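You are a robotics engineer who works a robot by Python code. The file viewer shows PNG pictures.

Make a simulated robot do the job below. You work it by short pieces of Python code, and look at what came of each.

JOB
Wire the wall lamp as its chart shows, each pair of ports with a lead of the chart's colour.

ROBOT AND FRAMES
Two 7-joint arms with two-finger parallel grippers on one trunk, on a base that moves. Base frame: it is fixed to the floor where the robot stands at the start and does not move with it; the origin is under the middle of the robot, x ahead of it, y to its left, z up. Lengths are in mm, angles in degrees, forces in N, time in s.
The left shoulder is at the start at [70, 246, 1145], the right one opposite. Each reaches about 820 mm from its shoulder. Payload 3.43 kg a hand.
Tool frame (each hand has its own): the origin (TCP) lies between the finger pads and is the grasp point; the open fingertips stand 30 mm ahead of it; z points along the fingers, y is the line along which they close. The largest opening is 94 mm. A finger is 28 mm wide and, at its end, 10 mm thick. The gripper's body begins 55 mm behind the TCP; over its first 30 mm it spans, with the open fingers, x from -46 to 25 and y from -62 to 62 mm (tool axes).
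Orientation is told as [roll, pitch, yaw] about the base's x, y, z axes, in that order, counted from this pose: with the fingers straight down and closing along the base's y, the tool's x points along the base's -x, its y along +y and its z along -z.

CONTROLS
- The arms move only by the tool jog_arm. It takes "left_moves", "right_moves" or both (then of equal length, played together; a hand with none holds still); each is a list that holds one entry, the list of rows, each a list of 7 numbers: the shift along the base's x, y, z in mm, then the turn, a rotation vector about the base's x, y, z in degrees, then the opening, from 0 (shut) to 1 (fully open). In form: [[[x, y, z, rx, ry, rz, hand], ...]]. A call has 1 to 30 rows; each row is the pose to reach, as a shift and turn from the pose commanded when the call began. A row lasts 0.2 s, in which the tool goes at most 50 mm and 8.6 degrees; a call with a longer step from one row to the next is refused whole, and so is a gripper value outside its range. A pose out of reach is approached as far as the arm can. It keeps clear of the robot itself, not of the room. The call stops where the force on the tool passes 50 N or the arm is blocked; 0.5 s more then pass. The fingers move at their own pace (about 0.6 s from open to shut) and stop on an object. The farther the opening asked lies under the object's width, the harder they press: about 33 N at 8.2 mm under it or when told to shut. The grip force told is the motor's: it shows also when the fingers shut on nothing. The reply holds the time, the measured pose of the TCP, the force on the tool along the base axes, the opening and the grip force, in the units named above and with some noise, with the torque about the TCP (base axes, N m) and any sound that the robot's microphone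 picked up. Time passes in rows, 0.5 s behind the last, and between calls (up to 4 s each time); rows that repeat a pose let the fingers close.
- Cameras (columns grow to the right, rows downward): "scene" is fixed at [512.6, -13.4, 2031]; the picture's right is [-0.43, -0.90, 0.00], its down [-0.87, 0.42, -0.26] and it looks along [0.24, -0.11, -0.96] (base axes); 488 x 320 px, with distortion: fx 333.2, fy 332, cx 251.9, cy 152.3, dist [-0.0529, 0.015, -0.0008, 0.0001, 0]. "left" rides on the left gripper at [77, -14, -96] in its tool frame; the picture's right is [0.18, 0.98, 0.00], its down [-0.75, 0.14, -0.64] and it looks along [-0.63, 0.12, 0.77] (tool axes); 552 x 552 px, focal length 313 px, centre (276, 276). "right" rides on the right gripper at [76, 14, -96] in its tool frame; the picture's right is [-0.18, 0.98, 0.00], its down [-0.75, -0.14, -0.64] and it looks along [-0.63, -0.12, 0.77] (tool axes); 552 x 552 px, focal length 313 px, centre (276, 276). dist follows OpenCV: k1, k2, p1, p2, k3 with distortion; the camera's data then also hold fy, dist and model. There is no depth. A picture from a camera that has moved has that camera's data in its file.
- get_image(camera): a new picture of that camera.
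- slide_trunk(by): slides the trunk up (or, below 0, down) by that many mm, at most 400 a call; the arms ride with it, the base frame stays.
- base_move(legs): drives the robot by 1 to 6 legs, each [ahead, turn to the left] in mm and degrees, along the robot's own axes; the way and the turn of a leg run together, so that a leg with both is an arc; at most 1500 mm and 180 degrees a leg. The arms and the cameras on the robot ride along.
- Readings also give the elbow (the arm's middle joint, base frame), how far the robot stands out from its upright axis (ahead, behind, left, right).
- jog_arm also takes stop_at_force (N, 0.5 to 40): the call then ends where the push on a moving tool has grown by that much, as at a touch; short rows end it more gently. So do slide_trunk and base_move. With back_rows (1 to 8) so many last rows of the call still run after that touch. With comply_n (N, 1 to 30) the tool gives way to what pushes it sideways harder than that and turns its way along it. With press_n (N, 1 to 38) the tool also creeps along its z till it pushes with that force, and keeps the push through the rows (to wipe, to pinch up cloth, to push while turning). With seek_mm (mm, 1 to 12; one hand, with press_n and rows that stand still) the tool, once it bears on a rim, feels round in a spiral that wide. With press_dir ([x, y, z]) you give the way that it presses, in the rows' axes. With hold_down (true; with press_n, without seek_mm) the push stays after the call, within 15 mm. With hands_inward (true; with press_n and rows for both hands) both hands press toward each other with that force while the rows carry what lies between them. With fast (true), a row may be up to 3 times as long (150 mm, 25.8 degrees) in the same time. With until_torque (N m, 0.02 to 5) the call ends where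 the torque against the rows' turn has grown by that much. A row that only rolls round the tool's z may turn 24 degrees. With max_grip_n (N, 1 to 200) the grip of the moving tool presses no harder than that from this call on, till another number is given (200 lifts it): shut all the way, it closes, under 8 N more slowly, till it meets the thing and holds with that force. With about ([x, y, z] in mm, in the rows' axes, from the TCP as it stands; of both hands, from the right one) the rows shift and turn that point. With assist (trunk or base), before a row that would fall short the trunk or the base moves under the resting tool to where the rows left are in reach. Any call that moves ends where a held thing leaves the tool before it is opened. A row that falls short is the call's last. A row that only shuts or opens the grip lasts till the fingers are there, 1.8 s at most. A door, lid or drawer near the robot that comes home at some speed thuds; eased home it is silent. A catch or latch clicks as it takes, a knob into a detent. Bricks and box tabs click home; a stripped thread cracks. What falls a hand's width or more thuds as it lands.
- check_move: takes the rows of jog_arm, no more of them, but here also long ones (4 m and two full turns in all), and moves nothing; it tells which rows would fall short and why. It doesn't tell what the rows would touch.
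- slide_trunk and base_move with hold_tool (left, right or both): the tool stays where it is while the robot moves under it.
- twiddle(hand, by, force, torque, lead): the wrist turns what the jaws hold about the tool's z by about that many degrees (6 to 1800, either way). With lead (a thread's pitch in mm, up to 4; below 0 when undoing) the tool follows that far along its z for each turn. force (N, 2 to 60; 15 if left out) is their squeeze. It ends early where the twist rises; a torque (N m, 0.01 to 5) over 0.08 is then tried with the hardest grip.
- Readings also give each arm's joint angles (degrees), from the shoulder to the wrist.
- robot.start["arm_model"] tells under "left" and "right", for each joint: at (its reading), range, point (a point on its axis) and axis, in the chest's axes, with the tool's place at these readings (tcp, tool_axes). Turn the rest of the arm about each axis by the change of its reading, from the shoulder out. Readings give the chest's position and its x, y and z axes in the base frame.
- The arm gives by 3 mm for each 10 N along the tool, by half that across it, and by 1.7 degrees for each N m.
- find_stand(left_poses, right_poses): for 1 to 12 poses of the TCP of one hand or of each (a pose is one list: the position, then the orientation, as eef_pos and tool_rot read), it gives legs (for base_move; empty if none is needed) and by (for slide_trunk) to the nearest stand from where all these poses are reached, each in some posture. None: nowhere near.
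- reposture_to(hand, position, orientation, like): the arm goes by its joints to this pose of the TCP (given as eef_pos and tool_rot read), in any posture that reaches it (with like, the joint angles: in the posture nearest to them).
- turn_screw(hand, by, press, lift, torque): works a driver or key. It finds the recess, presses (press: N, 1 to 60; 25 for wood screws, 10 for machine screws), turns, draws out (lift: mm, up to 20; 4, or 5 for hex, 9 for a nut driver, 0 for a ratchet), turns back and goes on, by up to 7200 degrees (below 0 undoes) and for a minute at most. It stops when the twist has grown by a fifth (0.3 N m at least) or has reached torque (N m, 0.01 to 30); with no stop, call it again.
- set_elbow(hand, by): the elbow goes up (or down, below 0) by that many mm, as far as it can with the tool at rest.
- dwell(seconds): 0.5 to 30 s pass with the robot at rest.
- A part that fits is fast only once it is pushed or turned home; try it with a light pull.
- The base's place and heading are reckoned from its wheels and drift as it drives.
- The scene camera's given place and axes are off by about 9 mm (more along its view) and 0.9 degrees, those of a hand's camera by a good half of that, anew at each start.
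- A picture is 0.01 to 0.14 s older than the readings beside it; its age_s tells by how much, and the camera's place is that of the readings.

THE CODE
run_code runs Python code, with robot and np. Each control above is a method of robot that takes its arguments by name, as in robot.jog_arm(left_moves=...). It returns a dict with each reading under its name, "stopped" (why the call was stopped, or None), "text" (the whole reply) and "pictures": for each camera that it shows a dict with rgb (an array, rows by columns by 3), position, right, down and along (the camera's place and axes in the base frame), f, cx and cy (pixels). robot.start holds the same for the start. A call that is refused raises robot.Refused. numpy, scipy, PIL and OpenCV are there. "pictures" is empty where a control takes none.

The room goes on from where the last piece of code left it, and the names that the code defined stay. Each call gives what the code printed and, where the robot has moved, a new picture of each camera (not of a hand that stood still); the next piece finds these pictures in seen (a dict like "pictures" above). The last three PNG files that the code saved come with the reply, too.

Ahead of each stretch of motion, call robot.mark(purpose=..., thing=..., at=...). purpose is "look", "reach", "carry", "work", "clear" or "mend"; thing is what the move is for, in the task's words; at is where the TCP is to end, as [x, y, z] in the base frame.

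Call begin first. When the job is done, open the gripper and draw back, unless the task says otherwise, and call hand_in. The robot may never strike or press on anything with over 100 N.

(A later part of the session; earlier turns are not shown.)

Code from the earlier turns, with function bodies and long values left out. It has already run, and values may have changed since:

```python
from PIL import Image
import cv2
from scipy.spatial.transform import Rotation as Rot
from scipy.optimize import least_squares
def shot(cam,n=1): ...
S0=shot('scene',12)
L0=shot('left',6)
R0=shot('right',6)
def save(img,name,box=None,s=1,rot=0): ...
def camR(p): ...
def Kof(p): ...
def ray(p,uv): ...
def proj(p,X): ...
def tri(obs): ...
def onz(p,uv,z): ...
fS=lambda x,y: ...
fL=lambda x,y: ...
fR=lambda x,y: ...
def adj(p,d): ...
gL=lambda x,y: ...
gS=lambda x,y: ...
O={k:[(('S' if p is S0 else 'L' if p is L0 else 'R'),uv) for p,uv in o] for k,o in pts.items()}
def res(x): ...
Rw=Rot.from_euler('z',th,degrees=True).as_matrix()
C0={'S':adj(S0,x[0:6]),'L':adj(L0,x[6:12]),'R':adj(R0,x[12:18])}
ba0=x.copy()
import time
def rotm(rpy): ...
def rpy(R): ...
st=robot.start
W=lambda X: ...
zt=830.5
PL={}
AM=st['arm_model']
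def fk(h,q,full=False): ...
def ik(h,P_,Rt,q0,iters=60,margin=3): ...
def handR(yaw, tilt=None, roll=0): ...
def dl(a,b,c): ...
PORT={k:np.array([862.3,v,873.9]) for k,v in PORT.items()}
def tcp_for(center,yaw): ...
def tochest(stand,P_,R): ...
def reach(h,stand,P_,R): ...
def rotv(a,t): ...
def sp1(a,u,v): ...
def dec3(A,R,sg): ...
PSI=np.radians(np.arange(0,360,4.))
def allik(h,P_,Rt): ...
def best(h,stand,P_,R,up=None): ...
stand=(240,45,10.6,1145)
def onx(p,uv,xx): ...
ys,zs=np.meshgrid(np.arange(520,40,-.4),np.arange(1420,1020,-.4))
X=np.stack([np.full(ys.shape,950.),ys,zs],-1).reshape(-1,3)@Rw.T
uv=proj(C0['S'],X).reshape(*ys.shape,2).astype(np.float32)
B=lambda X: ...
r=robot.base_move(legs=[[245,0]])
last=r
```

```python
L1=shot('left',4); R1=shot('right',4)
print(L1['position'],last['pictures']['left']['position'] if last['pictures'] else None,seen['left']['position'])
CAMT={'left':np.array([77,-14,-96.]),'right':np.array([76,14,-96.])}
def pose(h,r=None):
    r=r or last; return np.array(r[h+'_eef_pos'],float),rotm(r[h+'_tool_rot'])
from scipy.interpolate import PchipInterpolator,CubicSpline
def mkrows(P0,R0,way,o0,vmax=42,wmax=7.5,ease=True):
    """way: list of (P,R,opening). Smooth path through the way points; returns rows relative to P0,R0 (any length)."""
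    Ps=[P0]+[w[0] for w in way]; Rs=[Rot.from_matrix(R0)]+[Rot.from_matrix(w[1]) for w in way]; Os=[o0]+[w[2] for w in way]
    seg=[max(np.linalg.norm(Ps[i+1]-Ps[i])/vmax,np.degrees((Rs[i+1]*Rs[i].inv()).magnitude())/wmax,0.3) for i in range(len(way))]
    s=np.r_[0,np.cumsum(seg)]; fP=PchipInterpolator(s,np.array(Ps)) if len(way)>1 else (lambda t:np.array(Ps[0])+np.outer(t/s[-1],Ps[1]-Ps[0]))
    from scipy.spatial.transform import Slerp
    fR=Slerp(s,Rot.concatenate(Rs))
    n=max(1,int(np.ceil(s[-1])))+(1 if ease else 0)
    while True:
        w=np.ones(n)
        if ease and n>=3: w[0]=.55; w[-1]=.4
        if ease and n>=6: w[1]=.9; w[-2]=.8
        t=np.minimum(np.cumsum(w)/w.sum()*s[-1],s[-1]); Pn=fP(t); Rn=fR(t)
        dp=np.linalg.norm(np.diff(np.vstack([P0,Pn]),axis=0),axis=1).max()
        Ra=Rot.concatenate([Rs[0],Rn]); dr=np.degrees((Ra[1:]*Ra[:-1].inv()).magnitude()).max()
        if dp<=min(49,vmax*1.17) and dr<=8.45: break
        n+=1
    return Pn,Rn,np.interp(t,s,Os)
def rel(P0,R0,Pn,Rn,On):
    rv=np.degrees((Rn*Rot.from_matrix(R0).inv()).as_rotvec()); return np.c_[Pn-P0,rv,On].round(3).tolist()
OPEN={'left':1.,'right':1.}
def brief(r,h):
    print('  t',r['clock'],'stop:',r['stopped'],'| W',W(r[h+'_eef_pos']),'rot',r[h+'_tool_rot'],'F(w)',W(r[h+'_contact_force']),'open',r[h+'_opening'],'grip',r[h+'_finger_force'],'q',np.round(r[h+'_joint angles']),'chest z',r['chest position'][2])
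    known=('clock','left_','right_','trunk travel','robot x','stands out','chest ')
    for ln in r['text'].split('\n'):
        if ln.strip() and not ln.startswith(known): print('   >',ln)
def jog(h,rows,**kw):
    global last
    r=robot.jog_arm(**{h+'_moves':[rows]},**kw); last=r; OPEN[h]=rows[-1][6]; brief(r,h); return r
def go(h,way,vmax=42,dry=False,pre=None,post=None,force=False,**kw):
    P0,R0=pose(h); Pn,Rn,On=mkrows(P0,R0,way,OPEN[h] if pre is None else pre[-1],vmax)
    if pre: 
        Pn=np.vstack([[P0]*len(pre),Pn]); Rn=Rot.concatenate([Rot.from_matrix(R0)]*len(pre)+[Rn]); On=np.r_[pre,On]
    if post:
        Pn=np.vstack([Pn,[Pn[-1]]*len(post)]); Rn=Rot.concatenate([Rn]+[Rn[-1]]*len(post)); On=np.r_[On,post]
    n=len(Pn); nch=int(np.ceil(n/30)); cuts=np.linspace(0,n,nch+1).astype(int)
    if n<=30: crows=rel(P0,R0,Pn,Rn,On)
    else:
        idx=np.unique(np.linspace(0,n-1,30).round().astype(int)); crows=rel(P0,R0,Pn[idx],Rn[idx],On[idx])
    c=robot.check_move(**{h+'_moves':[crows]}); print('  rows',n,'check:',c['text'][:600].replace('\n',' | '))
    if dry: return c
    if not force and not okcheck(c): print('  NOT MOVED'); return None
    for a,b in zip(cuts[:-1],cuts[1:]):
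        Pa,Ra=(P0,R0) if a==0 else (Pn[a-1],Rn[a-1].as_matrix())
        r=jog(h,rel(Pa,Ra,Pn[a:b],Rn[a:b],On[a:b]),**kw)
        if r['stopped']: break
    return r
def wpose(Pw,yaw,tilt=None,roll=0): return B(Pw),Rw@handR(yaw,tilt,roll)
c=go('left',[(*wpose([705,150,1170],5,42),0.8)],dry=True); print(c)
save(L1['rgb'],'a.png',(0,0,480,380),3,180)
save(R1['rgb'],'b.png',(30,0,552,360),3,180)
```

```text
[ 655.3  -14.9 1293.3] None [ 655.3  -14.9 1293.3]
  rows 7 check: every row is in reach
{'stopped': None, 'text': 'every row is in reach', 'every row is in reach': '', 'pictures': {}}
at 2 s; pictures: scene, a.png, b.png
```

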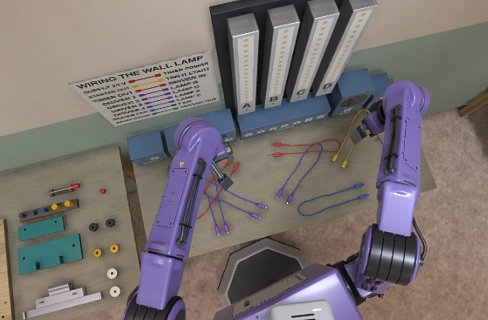

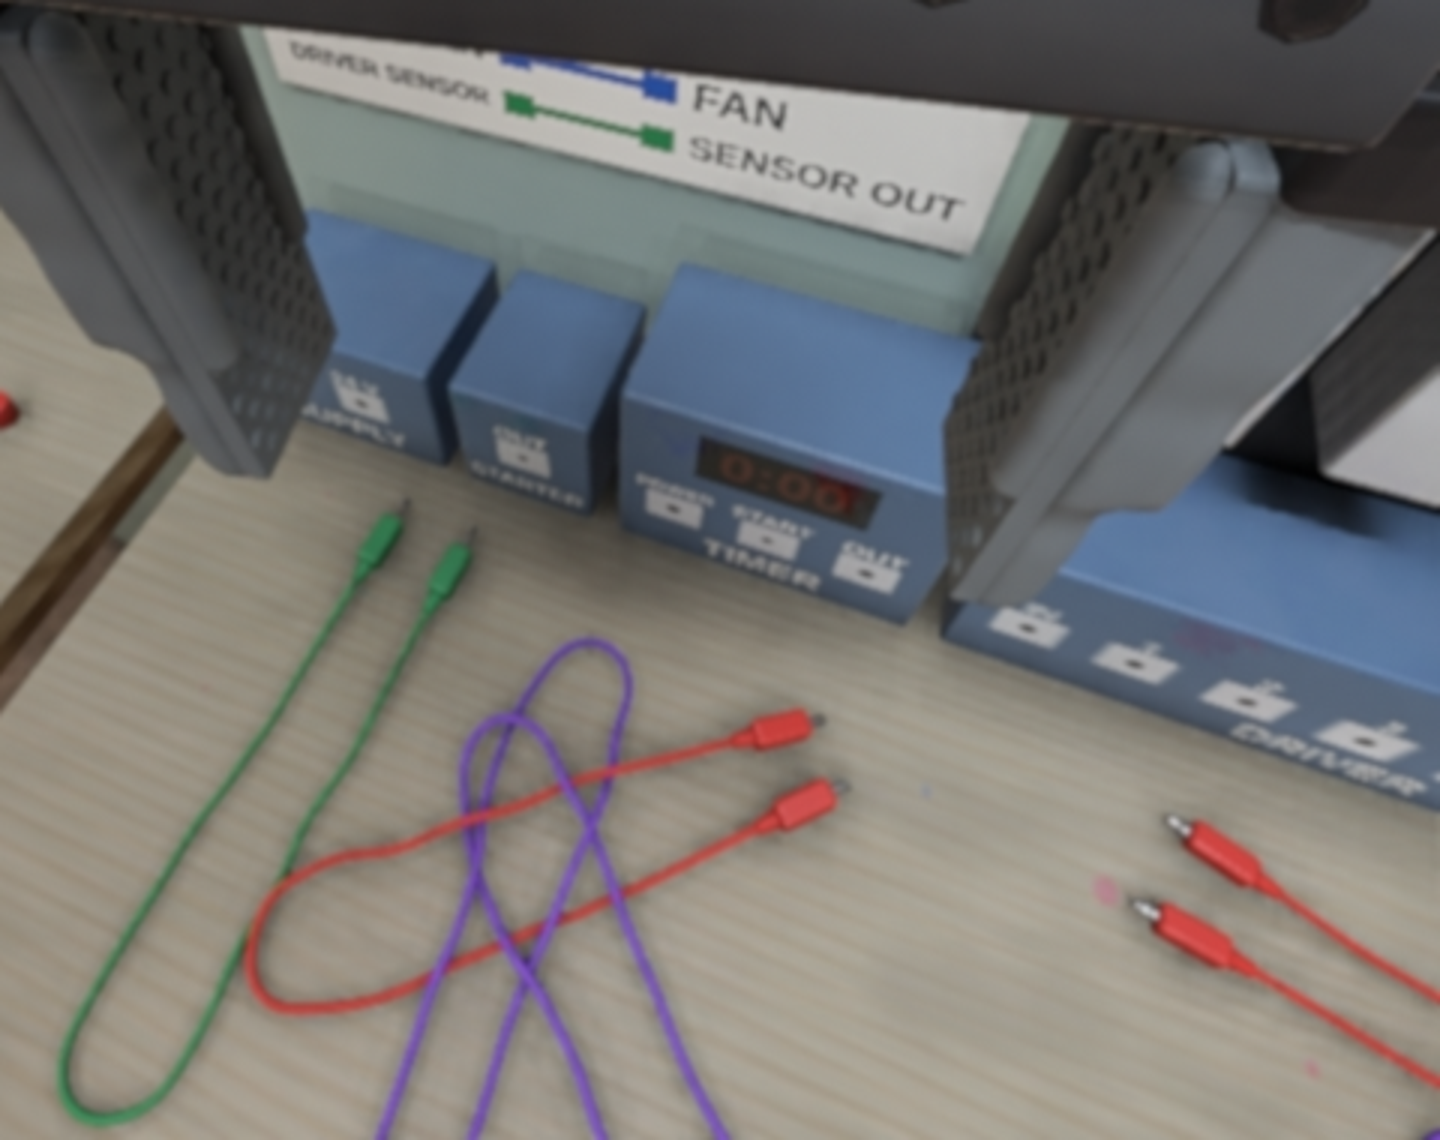

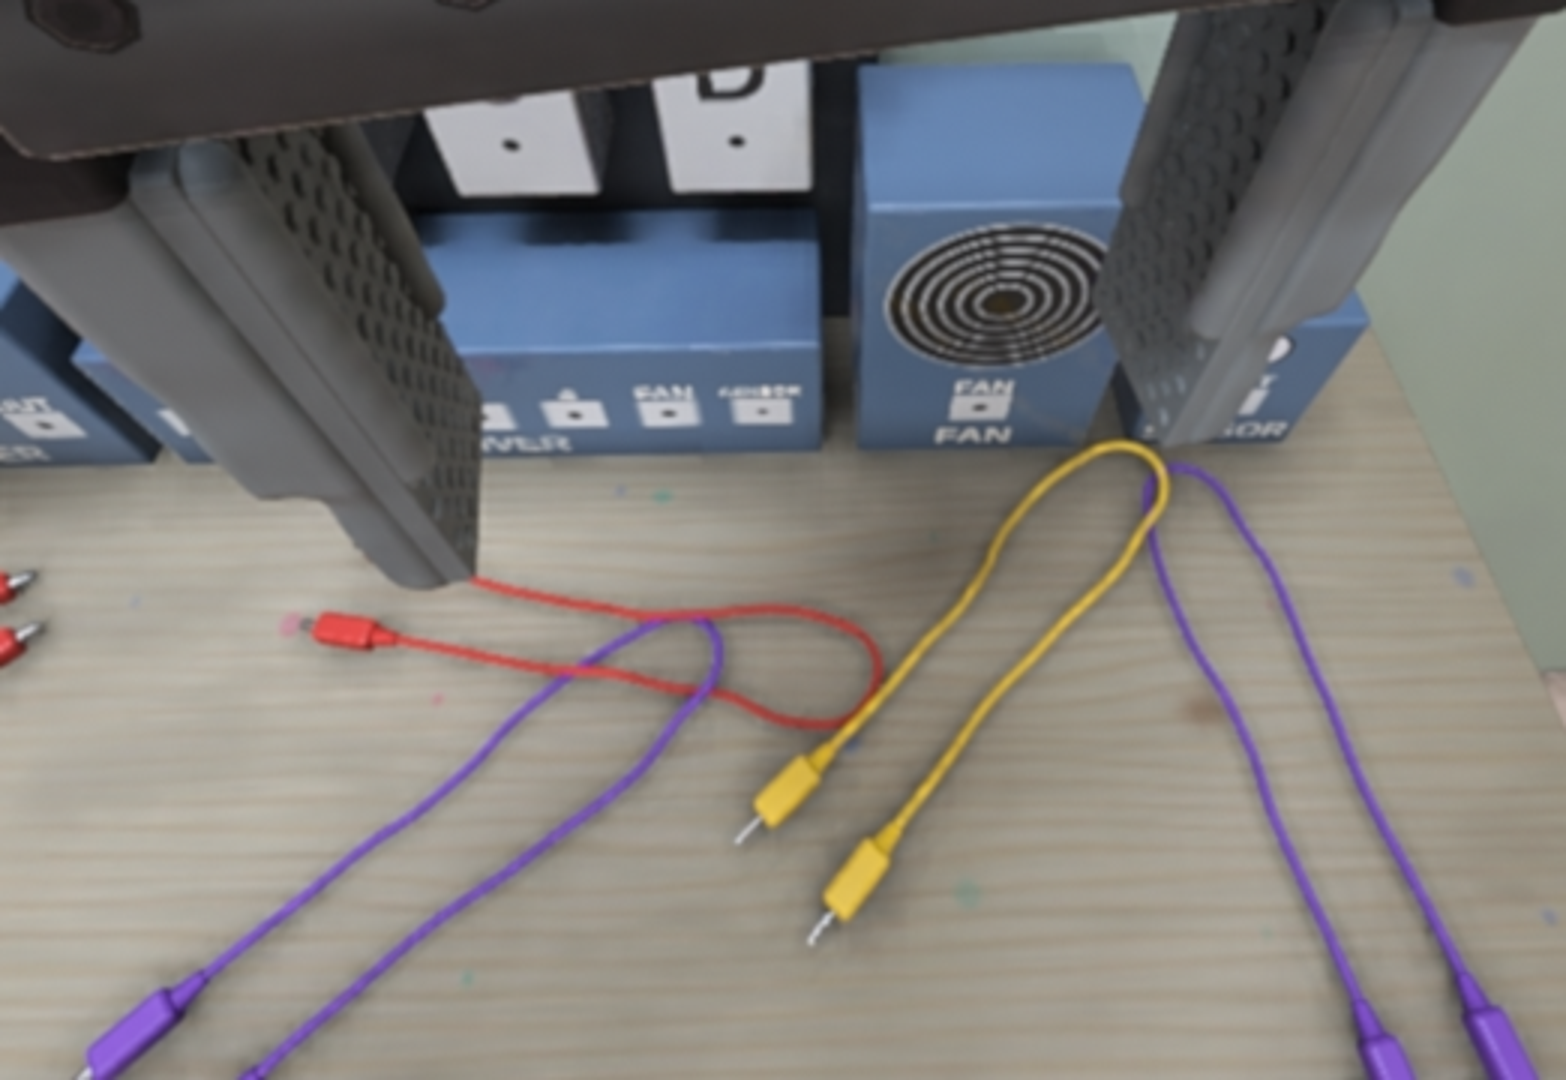

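```python
def okcheck(c): return 'every row is in reach' in c['text']
robot.mark(purpose='look',thing='chart',at=B([715,145,1170]).tolist())
r=go('left',[(*wpose([715,145,1170],5,47),0.8)])
L2=shot('left',4)
save(L2['rgb'],'a.png',(0,0,552,380),2.6,180)
```

```text
rows 8 check: every row is in reach
  t 4.0 stop: None | W [ 717.7  145.3 1169.7] rot [-0.1, -47.1, -5.6] F(w) [-1.2 -0.2  0.4] open 75.0 grip 0.1 q [170.   6.  44. 115. -56. -45.  93.] chest z 1144.2
   > left joints allow a turn about the tool's z of: [280.0, -80.0]
at 4 s; pictures: scene, left, a.png
```

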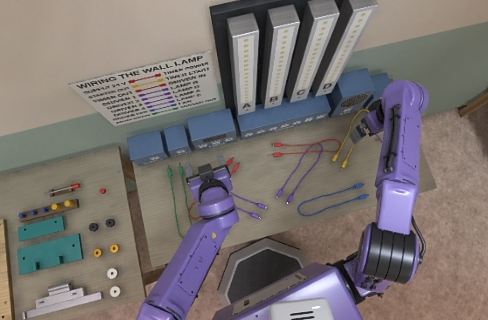

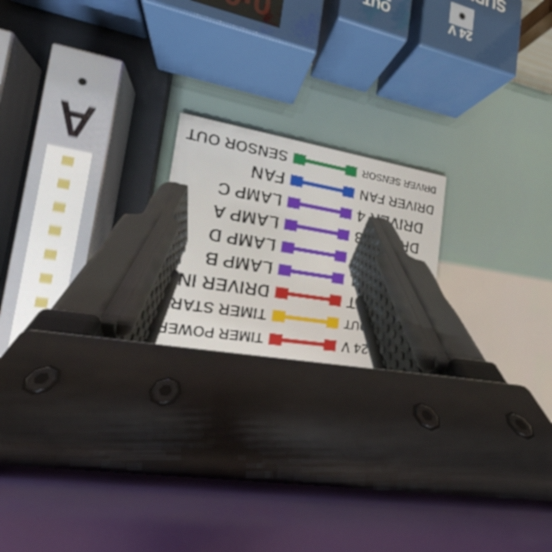

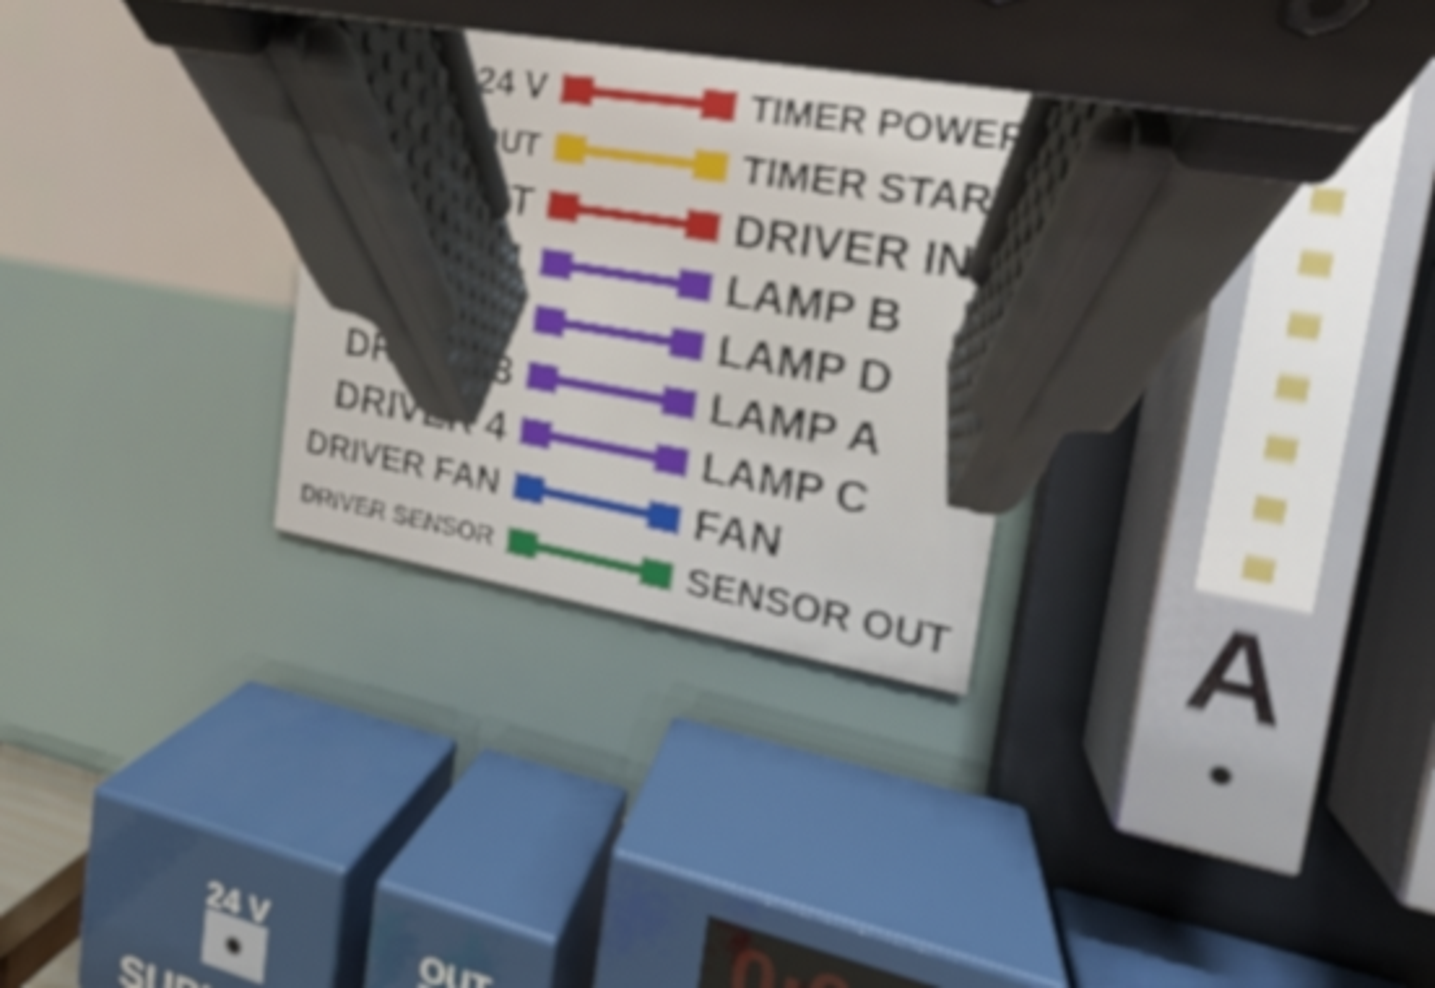

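```python
def hole(p,uv,r=2.5):
    g=np.asarray(p['rgb'],float).mean(2); u=np.array(uv,float)
    for it in range(5):
        x0,y0=int(round(u[0])),int(round(u[1])); n=int(np.ceil(r))+1
        yy,xx=np.mgrid[y0-n:y0+n+1,x0-n:x0+n+1]; a=g[yy,xx]; m=(xx-u[0])**2+(yy-u[1])**2<=r*r
        hi=np.percentile(a[m],85); lo=a[m].min(); w=np.clip(hi-a-.25*(hi-lo),0,None)*m
        u=np.array([(w*xx).sum(),(w*yy).sum()])/w.sum()
    return u
V={'S0':(S0,'scene',0),'L0':(L0,'left',0),'R0':(R0,'right',0),'L1':(L1,'left',1),'R1':(R1,'right',1),'L2':(L2,'left',1)}
OBS=[]  # (view, point, uv, sigma)
for k,o in O.items():
    for c,uv in o: OBS.append((c+'0',k,np.array(uv),0.7))
for nm,uv in dict(A=(215,399),B=(426,348),C=(634,298),D=(842,247)).items(): OBS.append(('S0',nm,np.array(gS(*uv)),.5))
hL=lambda x,y:(480-(x+.5)/3-.5,380-(y+.5)/3-.5)
hR=lambda x,y:(552-(x+.5)/3-.5,360-(y+.5)/3-.5)
h2=lambda x,y:(552-(x+.5)/2.6-.5,380-(y+.5)/2.6-.5)
for k,uv in dict(supply=(363,404),starter=(523,458),tpower=(674,509),tstart=(768,540),tout=(867,573),din=(1029,628),d1=(1135,663),d2=(1249,701),d3=(1368,741)).items(): OBS.append(('L1',k,np.array(hL(*uv)),.4))
for k,uv in dict(g1=(381,541),g2=(449,572),r1a=(782,729),r1b=(806,803),r2a=(1224,854),r2b=(1194,937)).items(): OBS.append(('L1',k,np.array(hL(*uv)),.7))
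for k,uv in dict(tout=(45,425),d3=(481,417),d4=(574,415),dfan=(668,413),dsense=(762,411),fan=(980,407),C=(511,145),D=(737,141)).items(): OBS.append(('R1',k,np.array(hR(*uv)),.4))
for k,uv in dict(r2b=(344,631),ya=(787,791),yb=(857,879),p3a=(132,1033),knot=(1203,709),pink=(291,626),spot2=(1311,1069)).items():
    if k!='spot2': OBS.append(('R1',k,np.array(hR(*uv)),.8))
OBS+=[('L1','pink',np.array(hL(1106,889)),.7),('L1','pink2',np.array(hL(1312,1069)),.7),('R1','pink2',np.array(hR(437,699)),.7),('L1','sp3',np.array(hL(926,791)),.7),('R1','sp3',np.array(hR(136,601)),.7)]
OBS+=[('L2','supply',hole(L2,h2(233,944),4),.3),('L2','A',hole(L2,h2(1220,775),6),.3)]
LOW=['supply','starter','tpower','tstart','tout','din','d1','d2','d3','d4','dfan','dsense','fan','sensor']
LAMP=list('ABCD'); TAB=['cFL','cFR','bluespot','knot','pink','pink2','sp3']
EST=dict(cam={'scene':ba0[:6],'left':ba0[6:12],'right':ba0[12:18]},ep=np.zeros(3),g=np.array([830.5,873.9,-10.6,862.3,1110,866.]),X={},v={})
EXTRA=[]  # further residuals: functions of the estimate
def cam_of(p,name,dv=None,ep=None,E=None):
    E=E or EST
    q=adj(p,E['cam'][name]); R=camR(q); t=np.array(q['position'])
    if dv is not None:
        Rv=Rot.from_rotvec(np.radians(dv[3:])).as_matrix(); c=t+100*R[:,2]; t=c+Rv@(t-c)+dv[:3]; R=Rv@R
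    if ep is not None:
        Re=Rot.from_euler('z',ep[2],degrees=True).as_matrix(); t=Re@t+[ep[0],ep[1],0]; R=Re@R
    q['position']=t; q['right'],q['down'],q['along']=R.T; return q
def pj(q,X):
    if 'dist' in q: return proj(q,X)
    Xc=(np.atleast_2d(X)-q['position'])@np.array([q['right'],q['down'],q['along']]).T
    return Xc[:,:2]/Xc[:,2:]*q['f']+[q['cx'],q['cy']]
def BA(verbose=True):
    global EST
    pn=sorted({o[1] for o in OBS}); vn=[v for v in V if V[v][1]!='scene']
    for k in pn:
        if k not in EST['X']:
            v,_,uv,_=[o for o in OBS if o[1]==k][0]
            EST['X'][k]=B(PORT[k]) if k in PORT else onz(cam_of(V[v][0],V[v][1]),uv,EST['g'][0]+3)
    def unpack(x):
        E=dict(cam={'scene':x[:6],'left':x[6:12],'right':x[12:18]},ep=x[18:21],g=x[21:27]); n=27+3*len(pn)
        E['X']=dict(zip(pn,x[27:n].reshape(-1,3))); E['v']=dict(zip(vn,x[n:].reshape(-1,6))); return E
    byv={v:[o for o in OBS if o[0]==v] for v in V}
    def res(x):
        E=unpack(x); zt,zp,th,dw,zl,dl_=E['g']; n=np.array([np.cos(np.radians(th)),np.sin(np.radians(th))])
        r=[x[0:6]/[5,5,9,.55,.55,.55],x[6:18]/([3,3,3,.35,.35,.35]*2),E['ep']/[3,2,.2]]
        for v,(p,name,ep) in V.items():
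            if not byv[v]: continue
            q=cam_of(p,name,E['v'].get(v),E['ep'] if ep==0 else None,E)
            uv=pj(q,np.array([E['X'][o[1]] for o in byv[v]]))
            r.append(((uv-np.array([o[2] for o in byv[v]]))/np.array([o[3] for o in byv[v]])[:,None]).ravel())
        for v in vn: r.append(E['v'][v]/([.6,.6,.6,.12,.12,.12] if v not in('L1','R1') else [1.2,.8,.8,.15,.2,.15]))
        s=[]
        for k,P_ in E['X'].items():
            if k in LOW: s+=[(P_[2]-zp)/.15,(P_[:2]@n-dw)/.2]
            elif k in LAMP: s+=[(P_[2]-zl)/.15,(P_[:2]@n-dl_)/.2]
            elif k in TAB: s.append((P_[2]-zt)/.2)
            elif k in PL: s.append((P_[2]-zt-6.5)/.7)
        for seq in (LOW[5:12],LOW[2:5],LAMP):
            for a,b,c in zip(seq,seq[1:],seq[2:]): s.append((E['X'][a][1]-2*E['X'][b][1]+E['X'][c][1])/.1)
        for f in EXTRA: s+=list(f(E))
        return np.concatenate(r+[np.array(s)])
    x0=np.r_[EST['cam']['scene'],EST['cam']['left'],EST['cam']['right'],EST['ep'],EST['g'],np.concatenate([EST['X'][k] for k in pn]),np.concatenate([EST['v'].get(v,np.zeros(6)) for v in vn])]
    sol=least_squares(res,x0,loss='soft_l1',max_nfev=40); EST=unpack(sol.x)
    sd=np.sqrt(np.diag(np.linalg.pinv(sol.jac.T@sol.jac)))
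    if verbose:
        with np.printoptions(precision=2):
            print('cams',sol.x[:18].reshape(3,6),'\nsd',sd[6:18],'\nep',EST['ep'],'g',EST['g'],'sd',sd[21:27],'rms',np.sqrt(np.mean(sol.fun**2)).round(2))
        for v,k,uv,s in OBS:
            e=pj(vcam(v),EST['X'][k])[0]-uv
            if np.abs(e).max()>2.5*s: print('  outlier',v,k,e)
def vcam(v):
    p,name,ep=V[v]; return cam_of(p,name,EST['v'].get(v),EST['ep'] if ep==0 else None)
t0=time.time(); BA(); print(time.time()-t0)
Rw=Rot.from_euler('z',EST['g'][2],degrees=True).as_matrix()
for k in LOW+LAMP+[k for k in PL if k in EST['X']]: print(k,W(EST['X'][k]),end='; ')
print(EST['v'])
```

```text
cams [[ 0.45  7.03  1.93 -0.24  0.27 -0.34]
 [-2.6  15.76 -3.94  1.16  0.88  0.15]
 [10.84  7.79 -3.76 -0.36 -1.21  0.15]] 
sd [4.15 8.49 4.45 0.63 0.45 0.28 9.11 8.56 4.67 0.45 0.43 0.27] 
ep [-3.17  0.5  -0.1 ] g [ 831.1   876.03  -10.23  863.83 1086.2   863.84] sd [10.54 10.1   0.33  7.48 62.24 30.36] rms 6.49
  outlier L0 p3a [ 2.8 -0.4]
  outlier S0 A [-3.6  4.4]
  outlier S0 B [0.3 3.2]
  outlier S0 C [4.2 2.1]
  outlier S0 D [7.4 1.2]
  outlier R1 fan [ 0.  -1.3]
  outlier R1 C [25.4 20.2]
  outlier R1 D [ 1.9 19.1]
  outlier R1 p3a [-2.7 -0. ]
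  outlier L2 A [1.9 5.7]
13.625670671463013
supply [863.9 332.  876.1]; starter [863.8 237.9 876. ]; tpower [863.8 155.9 876. ]; tstart [863.8 108.  876. ]; tout [863.8  60.  876. ]; din [863.8 -13.2 876. ]; d1 [863.8 -58.8 876. ]; d2 [ 863.8 -104.4  876. ]; d3 [ 863.8 -150.   876. ]; d4 [ 863.9 -195.7  876. ]; dfan [ 863.8 -241.4  876. ]; dsense [ 863.8 -287.1  876. ]; fan [ 863.9 -396.2  876. ]; sensor [ 863.8 -520.4  876. ]; A [ 863.8    1.6 1086.1]; B [ 863.9  -93.7 1086.2]; C [ 863.8 -189.  1086.2]; D [ 863.8 -284.3 1086.2]; g1 [810.2 300.1 837.5]; g2 [808.1 258.  837.6]; r1a [793.4  78.4 837.6]; r1b [766.8  60.2 837.5]; p1a [565.1 180.1 837.5]; p1b [565.5 147.5 837.6]; p2a [580.   37.5 837.6]; p2b [606.5   8.2 837.7]; p3a [633.4 -65.5 838.2]; p3b [ 607.  -100.8  837.6]; r2a [ 810.5 -111.   837.5]; r2b [774.2 -98.5 837.9]; ya [ 705.5 -300.   837.6]; yb [ 674.2 -327.5  837.7]; ba [ 584.  -351.2  837.6]; bb [ 541.6 -352.5  837.5]; p4a [ 609.6 -514.9  837.5]; {'L0': array([-0.4, -0. , -0.2, -0. ,  0. , -0.1]), 'R0': array([ 0.3, -0. , -0.1,  0. , -0.1, -0.1]), 'L1': array([-0.7, -0. , -4.2,  0.1,  0.6, -0.1]), 'R1': array([-0.3,  2. ,  5. , -0.2,  0.4,  0. ]), 'L2': array([-0.3, -0.1, 27.5, -3.4, -0. ,  2.6])}
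at 4 s; pictures: none, as the robot has not moved
```

```python
_ls=least_squares
class _Sol: pass
def least_squares_gn(f,x0,iters=8,**kw):
    x=np.array(x0,float)
    for it in range(iters):
        r=f(x); J=np.empty((len(r),len(x)))
        for i in range(len(x)):
            xx=x.copy(); xx[i]+=1e-4; J[:,i]=(f(xx)-r)/1e-4
        w=np.ones(len(r)) if it<2 else np.minimum(1,2.5/np.maximum(np.abs(r),1e-9))**.5
        dx=np.linalg.lstsq(J*w[:,None],-r*w,rcond=None)[0]; x=x+dx
        if it>=2 and np.abs(dx).max()<.03: break
    s=_Sol(); s.x=x; s.jac=J; s.fun=f(x); return s
least_squares=least_squares_gn
EST=dict(cam={'scene':ba0[:6],'left':ba0[6:12],'right':ba0[12:18]},ep=np.zeros(3),g=np.array([830.5,873.9,-10.6,862.3,1040,890.]),X={},v={})
Rw=Rot.from_euler('z',-10.6,degrees=True).as_matrix()
for k,y in zip('ABCD',(-12,-100,-186,-275)): PORT[k]=np.array([890,y,1040.])
t0=time.time(); BA(); print(time.time()-t0)
Rw=Rot.from_euler('z',EST['g'][2],degrees=True).as_matrix()
for k in LOW+LAMP+[k for k in PL if k in EST['X']]: print(k,W(EST['X'][k]),end='; ')
print(EST['v'])
```

```text
cams [[-2.73  3.66  2.1  -0.36  0.46 -0.38]
 [ 2.53  0.68  3.6   0.27  0.14  0.12]
 [-3.21  2.03  5.46 -0.35 -0.28  0.58]] 
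sd [2.51 1.97 1.54 0.22 0.19 0.17 2.62 2.34 1.85 0.22 0.21 0.18] 
ep [-1.02  0.2  -0.05] g [ 820.03  864.88  -10.41  868.87 1009.45  908.13] sd [3.32 3.12 0.19 2.9  2.41 2.52] rms 0.4
2.2446234226226807
supply [868.9 336.6 864.9]; starter [868.9 241.1 864.9]; tpower [868.9 158.4 864.9]; tstart [868.9 110.  864.9]; tout [868.9  61.6 864.9]; din [868.8 -12.8 864.9]; d1 [868.9 -59.1 864.9]; d2 [ 868.9 -105.3  864.9]; d3 [ 868.8 -151.5  864.9]; d4 [ 868.9 -197.8  864.9]; dfan [ 868.9 -244.   864.9]; dsense [ 868.9 -290.2  864.9]; fan [ 868.9 -398.   864.9]; sensor [ 868.9 -522.3  864.9]; A [ 908.1  -15.3 1009.4]; B [ 908.1 -105.9 1009.4]; C [ 908.1 -196.6 1009.5]; D [ 908.1 -287.3 1009.5]; g1 [815.  303.1 826.5]; g2 [812.9 260.8 826.6]; r1a [797.8  80.2 826.6]; r1b [770.9  61.9 826.5]; p1a [567.4 182.  826.5]; p1b [567.7 149.4 826.6]; p2a [582.2  39.6 826.5]; p2b [609.9   9.2 826.7]; p3a [637.3 -66.5 827. ]; p3b [609.4 -99.  826.5]; r2a [ 815.5 -111.1  826.7]; r2b [778.8 -98.5 826.8]; ya [ 710.5 -302.8  826.6]; yb [ 679.5 -330.4  826.6]; ba [ 588.9 -354.9  826.6]; bb [ 546.3 -356.5  826.6]; p4a [ 614.9 -518.   826.5]; {'L0': array([-0.2,  0.1, -0.1, -0. ,  0.1, -0. ]), 'R0': array([ 0.2, -0.2, -0.1, -0.1, -0. , -0.1]), 'L1': array([-0.4, -0.1, -0.2,  0. ,  0.1,  0. ]), 'R1': array([ 0. ,  0. ,  0. ,  0.1, -0. , -0. ]), 'L2': array([ 0.1,  0. ,  0.4, -0. , -0.1,  0. ])}
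at 4 s; pictures: none, as the robot has not moved
```

```python
zt=EST['g'][0]
def pregrasp(c,yaw,up=42):
    R=handR(yaw); P_=np.array([c[0],c[1],zt+6.5])-R@np.array([0,0,26.])+[0,0,up]; return B(P_),Rw@R
Pp,Rp=pregrasp(W(EST['X']['r1a']),-53)
robot.mark(purpose='reach',thing='red lead',at=Pp.tolist())
r=go('left',[(Pp,Rp,0.28)])
L3=shot('left',4)
save(L3['rgb'],'a.png',(0,0,552,380),2.6,180)
save(L3['rgb'],'b.png',(200,120,340,260),8,180)
```

```text
rows 10 check: every row is in reach
  t 6.6 stop: None | W [793.9  90.4 893. ] rot [-0.1, -24.7, -63.0] F(w) [ 0.1  0.8 -0.6] open 25.9 grip 0.0 q [105.  11.  58.  83. -59. -46.  13.] chest z 1144.6
   > left joints allow a turn about the tool's z of: [190.0, -220.0]
at 7 s; pictures: scene, left, a.png, b.png
```

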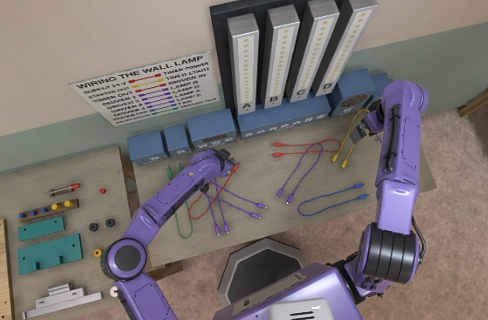

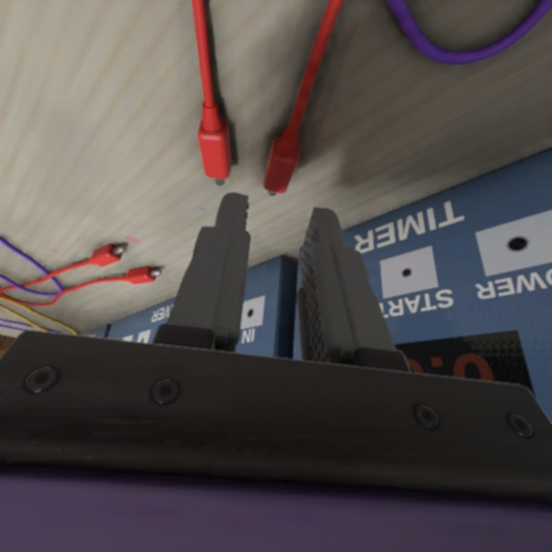

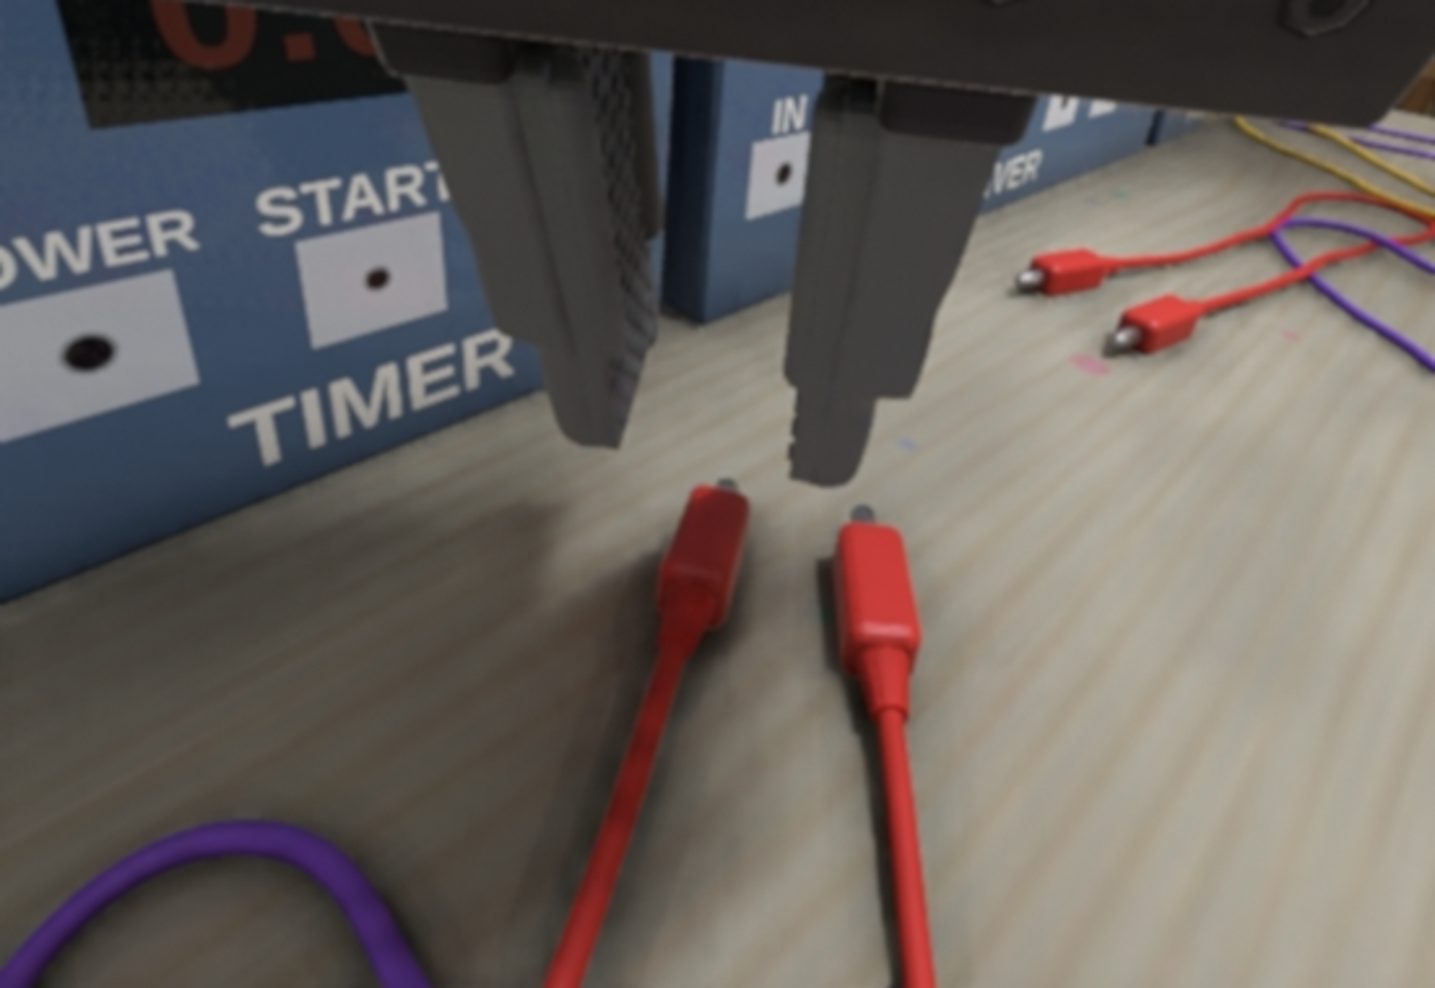

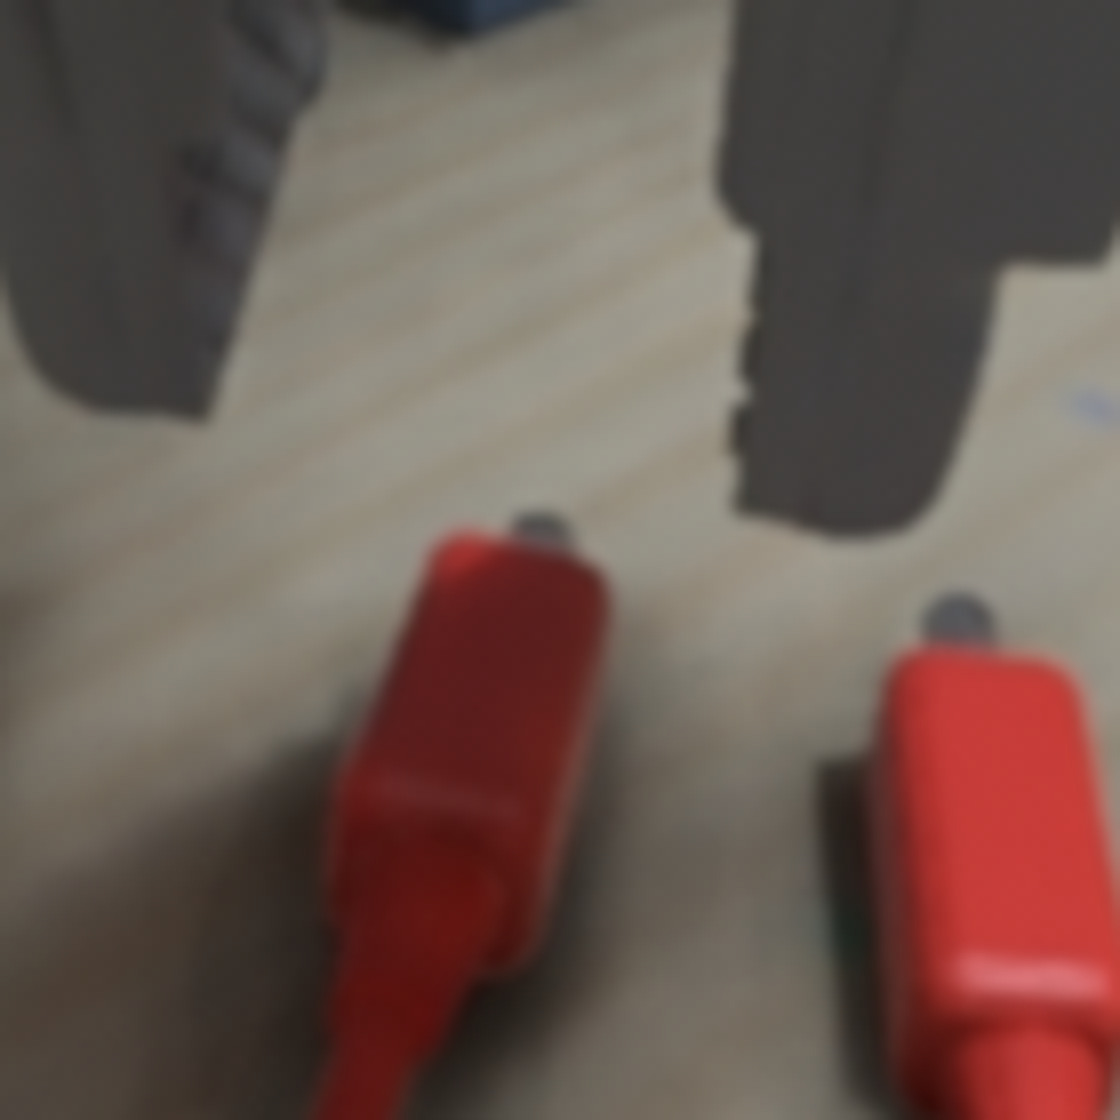

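```python
V['L3']=(L3,'left',1)
OBS+=[('L3','tpower',hole(L3,h2(89,353),14),.5),('L3','tstart',hole(L3,h2(377,278),7),.3),('L3','din',hole(L3,h2(784,173),5),.3),('L3','pink',np.array(h2(1091,365)),1.),('L3','pink2',np.array(h2(1291,334)),.7),('L3','sp3',np.array(h2(908,444)),.7)]
# fingertip corners tie the camera to the tool
z8=lambda x,y:(340-(x+.5)/8-.5,260-(y+.5)/8-.5)
def campose_tool(name,E=None):
    E=E or EST; s=1 if name=='left' else -1
    p=V['L0' if name=='left' else 'R0'][0]; Rt=rotm(st[name+'_tool_rot']); 
    Rc=Rt.T@camR(p); q=dict(p); q['position']=CAMT[name]; q['right'],q['down'],q['along']=Rc.T
    return cam_of(q,name,None,None,E)
BA(); Rw=Rot.from_euler('z',EST['g'][2],degrees=True).as_matrix()
for nm,cs in (('left',[gL(1018,576),gL(424,473),gL(958,699),gL(430,612),z8(208,420),z8(735,510),h2(912,397),h2(785,378),h2(657,320)]),('right',[gL(424,551),gL(1022,437),gL(487,679),gL(1018,584)])):
    q=campose_tool(nm)
    for uv in cs:
        o,v=ray(q,uv); print(nm,'z=30:',o+v*(30-o[2])/v[2],'x=14:',o+v*(14-o[0])/v[0])
```

```text
cams [[-1.51  3.79  5.82 -0.24  0.41 -0.31]
 [ 0.57  1.52  5.84  0.12  0.1   0.13]
 [-1.69  3.79  7.12 -0.46 -0.31  0.6 ]] 
sd [1.52 1.73 1.14 0.15 0.17 0.15 1.96 2.15 1.69 0.2  0.19 0.17] 
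ep [ 0.26  0.32 -0.03] g [ 822.09  867.11  -10.44  871.79 1011.75  909.93] sd [2.06 1.95 0.19 1.24 2.07 1.59] rms 0.41
left z=30: [11.8 51.  30. ] x=14: [14.  48.6 25.5]
left z=30: [ 12.4 -48.2  30. ] x=14: [ 14.  -47.2  26.7]
left z=30: [-15.6  50.7  30. ] x=14: [ 14.   29.4 -11.3]
left z=30: [-13.6 -48.3  30. ] x=14: [ 14.  -36.8  -9.4]
left z=30: [12.4 15.1 30. ] x=14: [14.  14.3 26.7]
left z=30: [ 12.5 -13.5  30. ] x=14: [ 14.  -13.4  26.9]
left z=30: [ -6.2 -32.4  30. ] x=14: [ 14.  -27.3  -1.5]
left z=30: [ -6.1 -10.3  30. ] x=14: [ 14.  -10.9  -1.4]
left z=30: [-14.4  14.7  30. ] x=14: [ 14.    5.8 -10.2]
right z=30: [ 12.2 -50.3  30. ] x=14: [ 14.  -48.4  26. ]
right z=30: [12.4 47.8 30. ] x=14: [14.  46.7 26.5]
right z=30: [-15.7 -50.2  30. ] x=14: [ 14.  -28.7 -13.1]
right z=30: [-14.2  48.2  30. ] x=14: [ 14.   35.6 -11.7]
at 7 s; pictures: none, as the robot has not moved
```

```python
for nm,p,rr in (('left',L0,st),('right',R0,st),('left',L3,last),('right',R1,last)):
    t,Rt=pose(nm,rr); print(nm,Rt.T@(p['position']-t),(Rt.T@camR(p)).round(3).T.tolist())
print(robot.get_image(camera='right')['pictures']['right']['position'],R1['position'])
from scipy.optimize import minimize
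from scipy.spatial import ConvexHull
HUE=dict(red=0,yellow=26,green=70,blue=110,purple=134)
def softmask(rgb,col):
    a=np.asarray(rgb,float)+4; r,g,b=a[...,0],a[...,1],a[...,2]
    if col=='red': v=(r-np.maximum(g,b))/(r+g+b); lo,hi=.05,.27
    if col=='yellow': v=(np.minimum(r,g)-b)/(r+g+b); lo,hi=.08,.22
    if col=='green': v=(g-np.maximum(r,b))/(r+g+b); lo,hi=.01,.12
    if col=='blue': v=(b-np.maximum(r,g))/(r+g+b); lo,hi=.05,.2
    if col=='purple': v=(np.minimum(r*1.35,b)-g)/(r+g+b); lo,hi=.04,.17
    return np.clip((v-lo)/(hi-lo),0,1)
DIM=dict(L=28.,w=14.,h=12.,rr=1.8,sl=12.,s0=4.6,s1=3.2,pin=14.)
_sph=np.array([v for v in np.array(np.meshgrid([-1,0,1],[-1,0,1],[-1,0,1])).reshape(3,-1).T if v.any()],float); _sph/=np.linalg.norm(_sph,axis=1)[:,None]
_c=np.array([[0,np.cos(t),np.sin(t)] for t in np.linspace(0,2*np.pi,16,endpoint=False)])
def plugparts(D):
    r=D['rr']; cs=np.array(np.meshgrid([-1,1],[-1,1],[-1,1])).reshape(3,-1).T*(np.array([D['L'],D['w'],D['h']])/2-r)
    body=(cs[:,None]+r*_sph[None]).reshape(-1,3)
    cone=np.vstack([_c*D['s0']+[-D['L']/2,0,0],_c*D['s1']+[-D['L']/2-D['sl'],0,0]])
    pin=np.vstack([_c*2.5+[D['L']/2,0,0],_c*2.3+[D['L']/2+D['pin']-1,0,0],[[D['L']/2+D['pin'],0,0]]])
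    return body,cone,pin
def polysd(uv,G):
    h=ConvexHull(uv); return (G@h.equations[:,:2].T+h.equations[:,2]).max(1)
def render(q,c,R,G,D,blur=.9):
    body,cone,pin=plugparts(D)
    sd=np.minimum(polysd(pj(q,c+body@R.T),G),polysd(pj(q,c+cone@R.T),G))
    return 1/(1+np.exp(np.clip(sd/blur*1.7,-30,30))),sd
def Rz(y): return Rot.from_euler('z',y,degrees=True).as_matrix()
def roi(q,c,R,D,pad=5):
    body,cone,pin=plugparts(D); uv=pj(q,c+np.vstack([body,cone])@R.T); lo=np.clip(uv.min(0)-pad-2,0,551).astype(int); hi=np.clip(uv.max(0)+pad+2,0,551).astype(int)
    G=np.array(np.meshgrid(np.arange(lo[0],hi[0]+1),np.arange(lo[1],hi[1]+1))).reshape(2,-1).T
    _,sd=render(q,c,R,G,D); cab=pj(q,c+np.vstack([_c*3.5+[-D['L']/2-D['sl']-1,0,0],_c*7+[-D['L']/2-D['sl']-20,0,0]])@R.T)
    return G[(sd<pad)&((polysd(cab,G)>0)|(sd<-1))]
def overlay(q,items,name,pad=40,s=6,extra=(),D=None):
    D=D or DIM; allp=np.vstack([pj(q,c+np.vstack(plugparts(D))@R.T) for c,R in items]+[pj(q,e) for e in extra]); lo=np.clip(allp.min(0)-pad,0,551).astype(int); hi=np.clip(allp.max(0)+pad,0,551).astype(int)
    im=cv2.resize(np.clip(q['rgb'][lo[1]:hi[1],lo[0]:hi[0]]*1.25,0,255).astype(np.uint8),None,fx=s,fy=s,interpolation=cv2.INTER_CUBIC)
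    for c,R in items:
        for part in plugparts(D):
            uv=pj(q,c+part@R.T); uv=((uv[ConvexHull(uv).vertices]-lo+.5)*s-.5).round().astype(np.int32); cv2.polylines(im,[uv],True,(0,255,255),1)
    for e in extra:
        for uv in pj(q,e): cv2.drawMarker(im,tuple(((uv-lo+.5)*s-.5).round().astype(int)),(0,255,0),cv2.MARKER_CROSS,10,1)
    Image.fromarray(im[::-1,::-1]).save(name)
zt=EST['g'][0]
ks=['r1a','r1b','r2a','r2b']; vs=['L3','L1']
xx=np.r_[np.concatenate([np.r_[EST['X'][k][:2],PL[k][1]-10.5] for k in ks]),28,14,12,12,4.6,3.2,zt]
def unp(x):
    D=dict(DIM,L=x[12],w=x[13],h=x[14],sl=x[15],s0=x[16],s1=x[17]); return D,[(np.r_[x[3*i:3*i+2],x[18]+D['h']/2],Rz(x[3*i+2])) for i in range(4)]
MS={v:softmask(V[v][0]['rgb'],'red') for v in vs}; QS={v:vcam(v) for v in vs}
for it in range(3):
    D,it_=unp(xx); Gs={(v,i):roi(QS[v],*it_[i],D,4 if it else 7) for v in vs for i in range(4)}
    def f(x):
        D,it_=unp(x); return np.concatenate([render(QS[v],*it_[i],G,D)[0]-MS[v][G[:,1],G[:,0]] for (v,i),G in Gs.items()]+[[(x[18]-zt)*.3]])
    xx=_ls(f,xx,diff_step=None,max_nfev=15).x
print(xx.round(1)); D,it_=unp(xx)
overlay(QS['L3'],it_[:2],'a.png',20,9,D=D); overlay(QS['L3'],it_[2:],'b.png',20,12,D=D); overlay(QS['L1'],it_,'c.png',15,7,D=D)
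```

```text
left [ 78.1 -15.  -96.3] [[0.181, 0.984, 0.001], [-0.752, 0.139, -0.644], [-0.633, 0.116, 0.765]]
right [ 76.5  17.4 -94.7] [[-0.183, 0.983, -0.002], [-0.753, -0.142, -0.643], [-0.632, -0.117, 0.766]]
left [ 76.8 -14.7 -95.3] [[0.183, 0.983, -0.001], [-0.754, 0.139, -0.642], [-0.631, 0.118, 0.766]]
right [ 79.5  15.7 -96.8] [[-0.184, 0.983, -0.002], [-0.752, -0.142, -0.643], [-0.632, -0.117, 0.766]]
[ 558.2 -423.6 1271.8] [ 554.8 -423.5 1272.5]
[ 802.2  -65.5  -66.3  772.5  -77.8  -57.8  784.8 -256.2   60.8  751.7 -237.8   69.1   26.8   12.4   11.7   27.1    4.1   -1.7  823.2]
at 7 s; pictures: a.png, b.png, c.png
```

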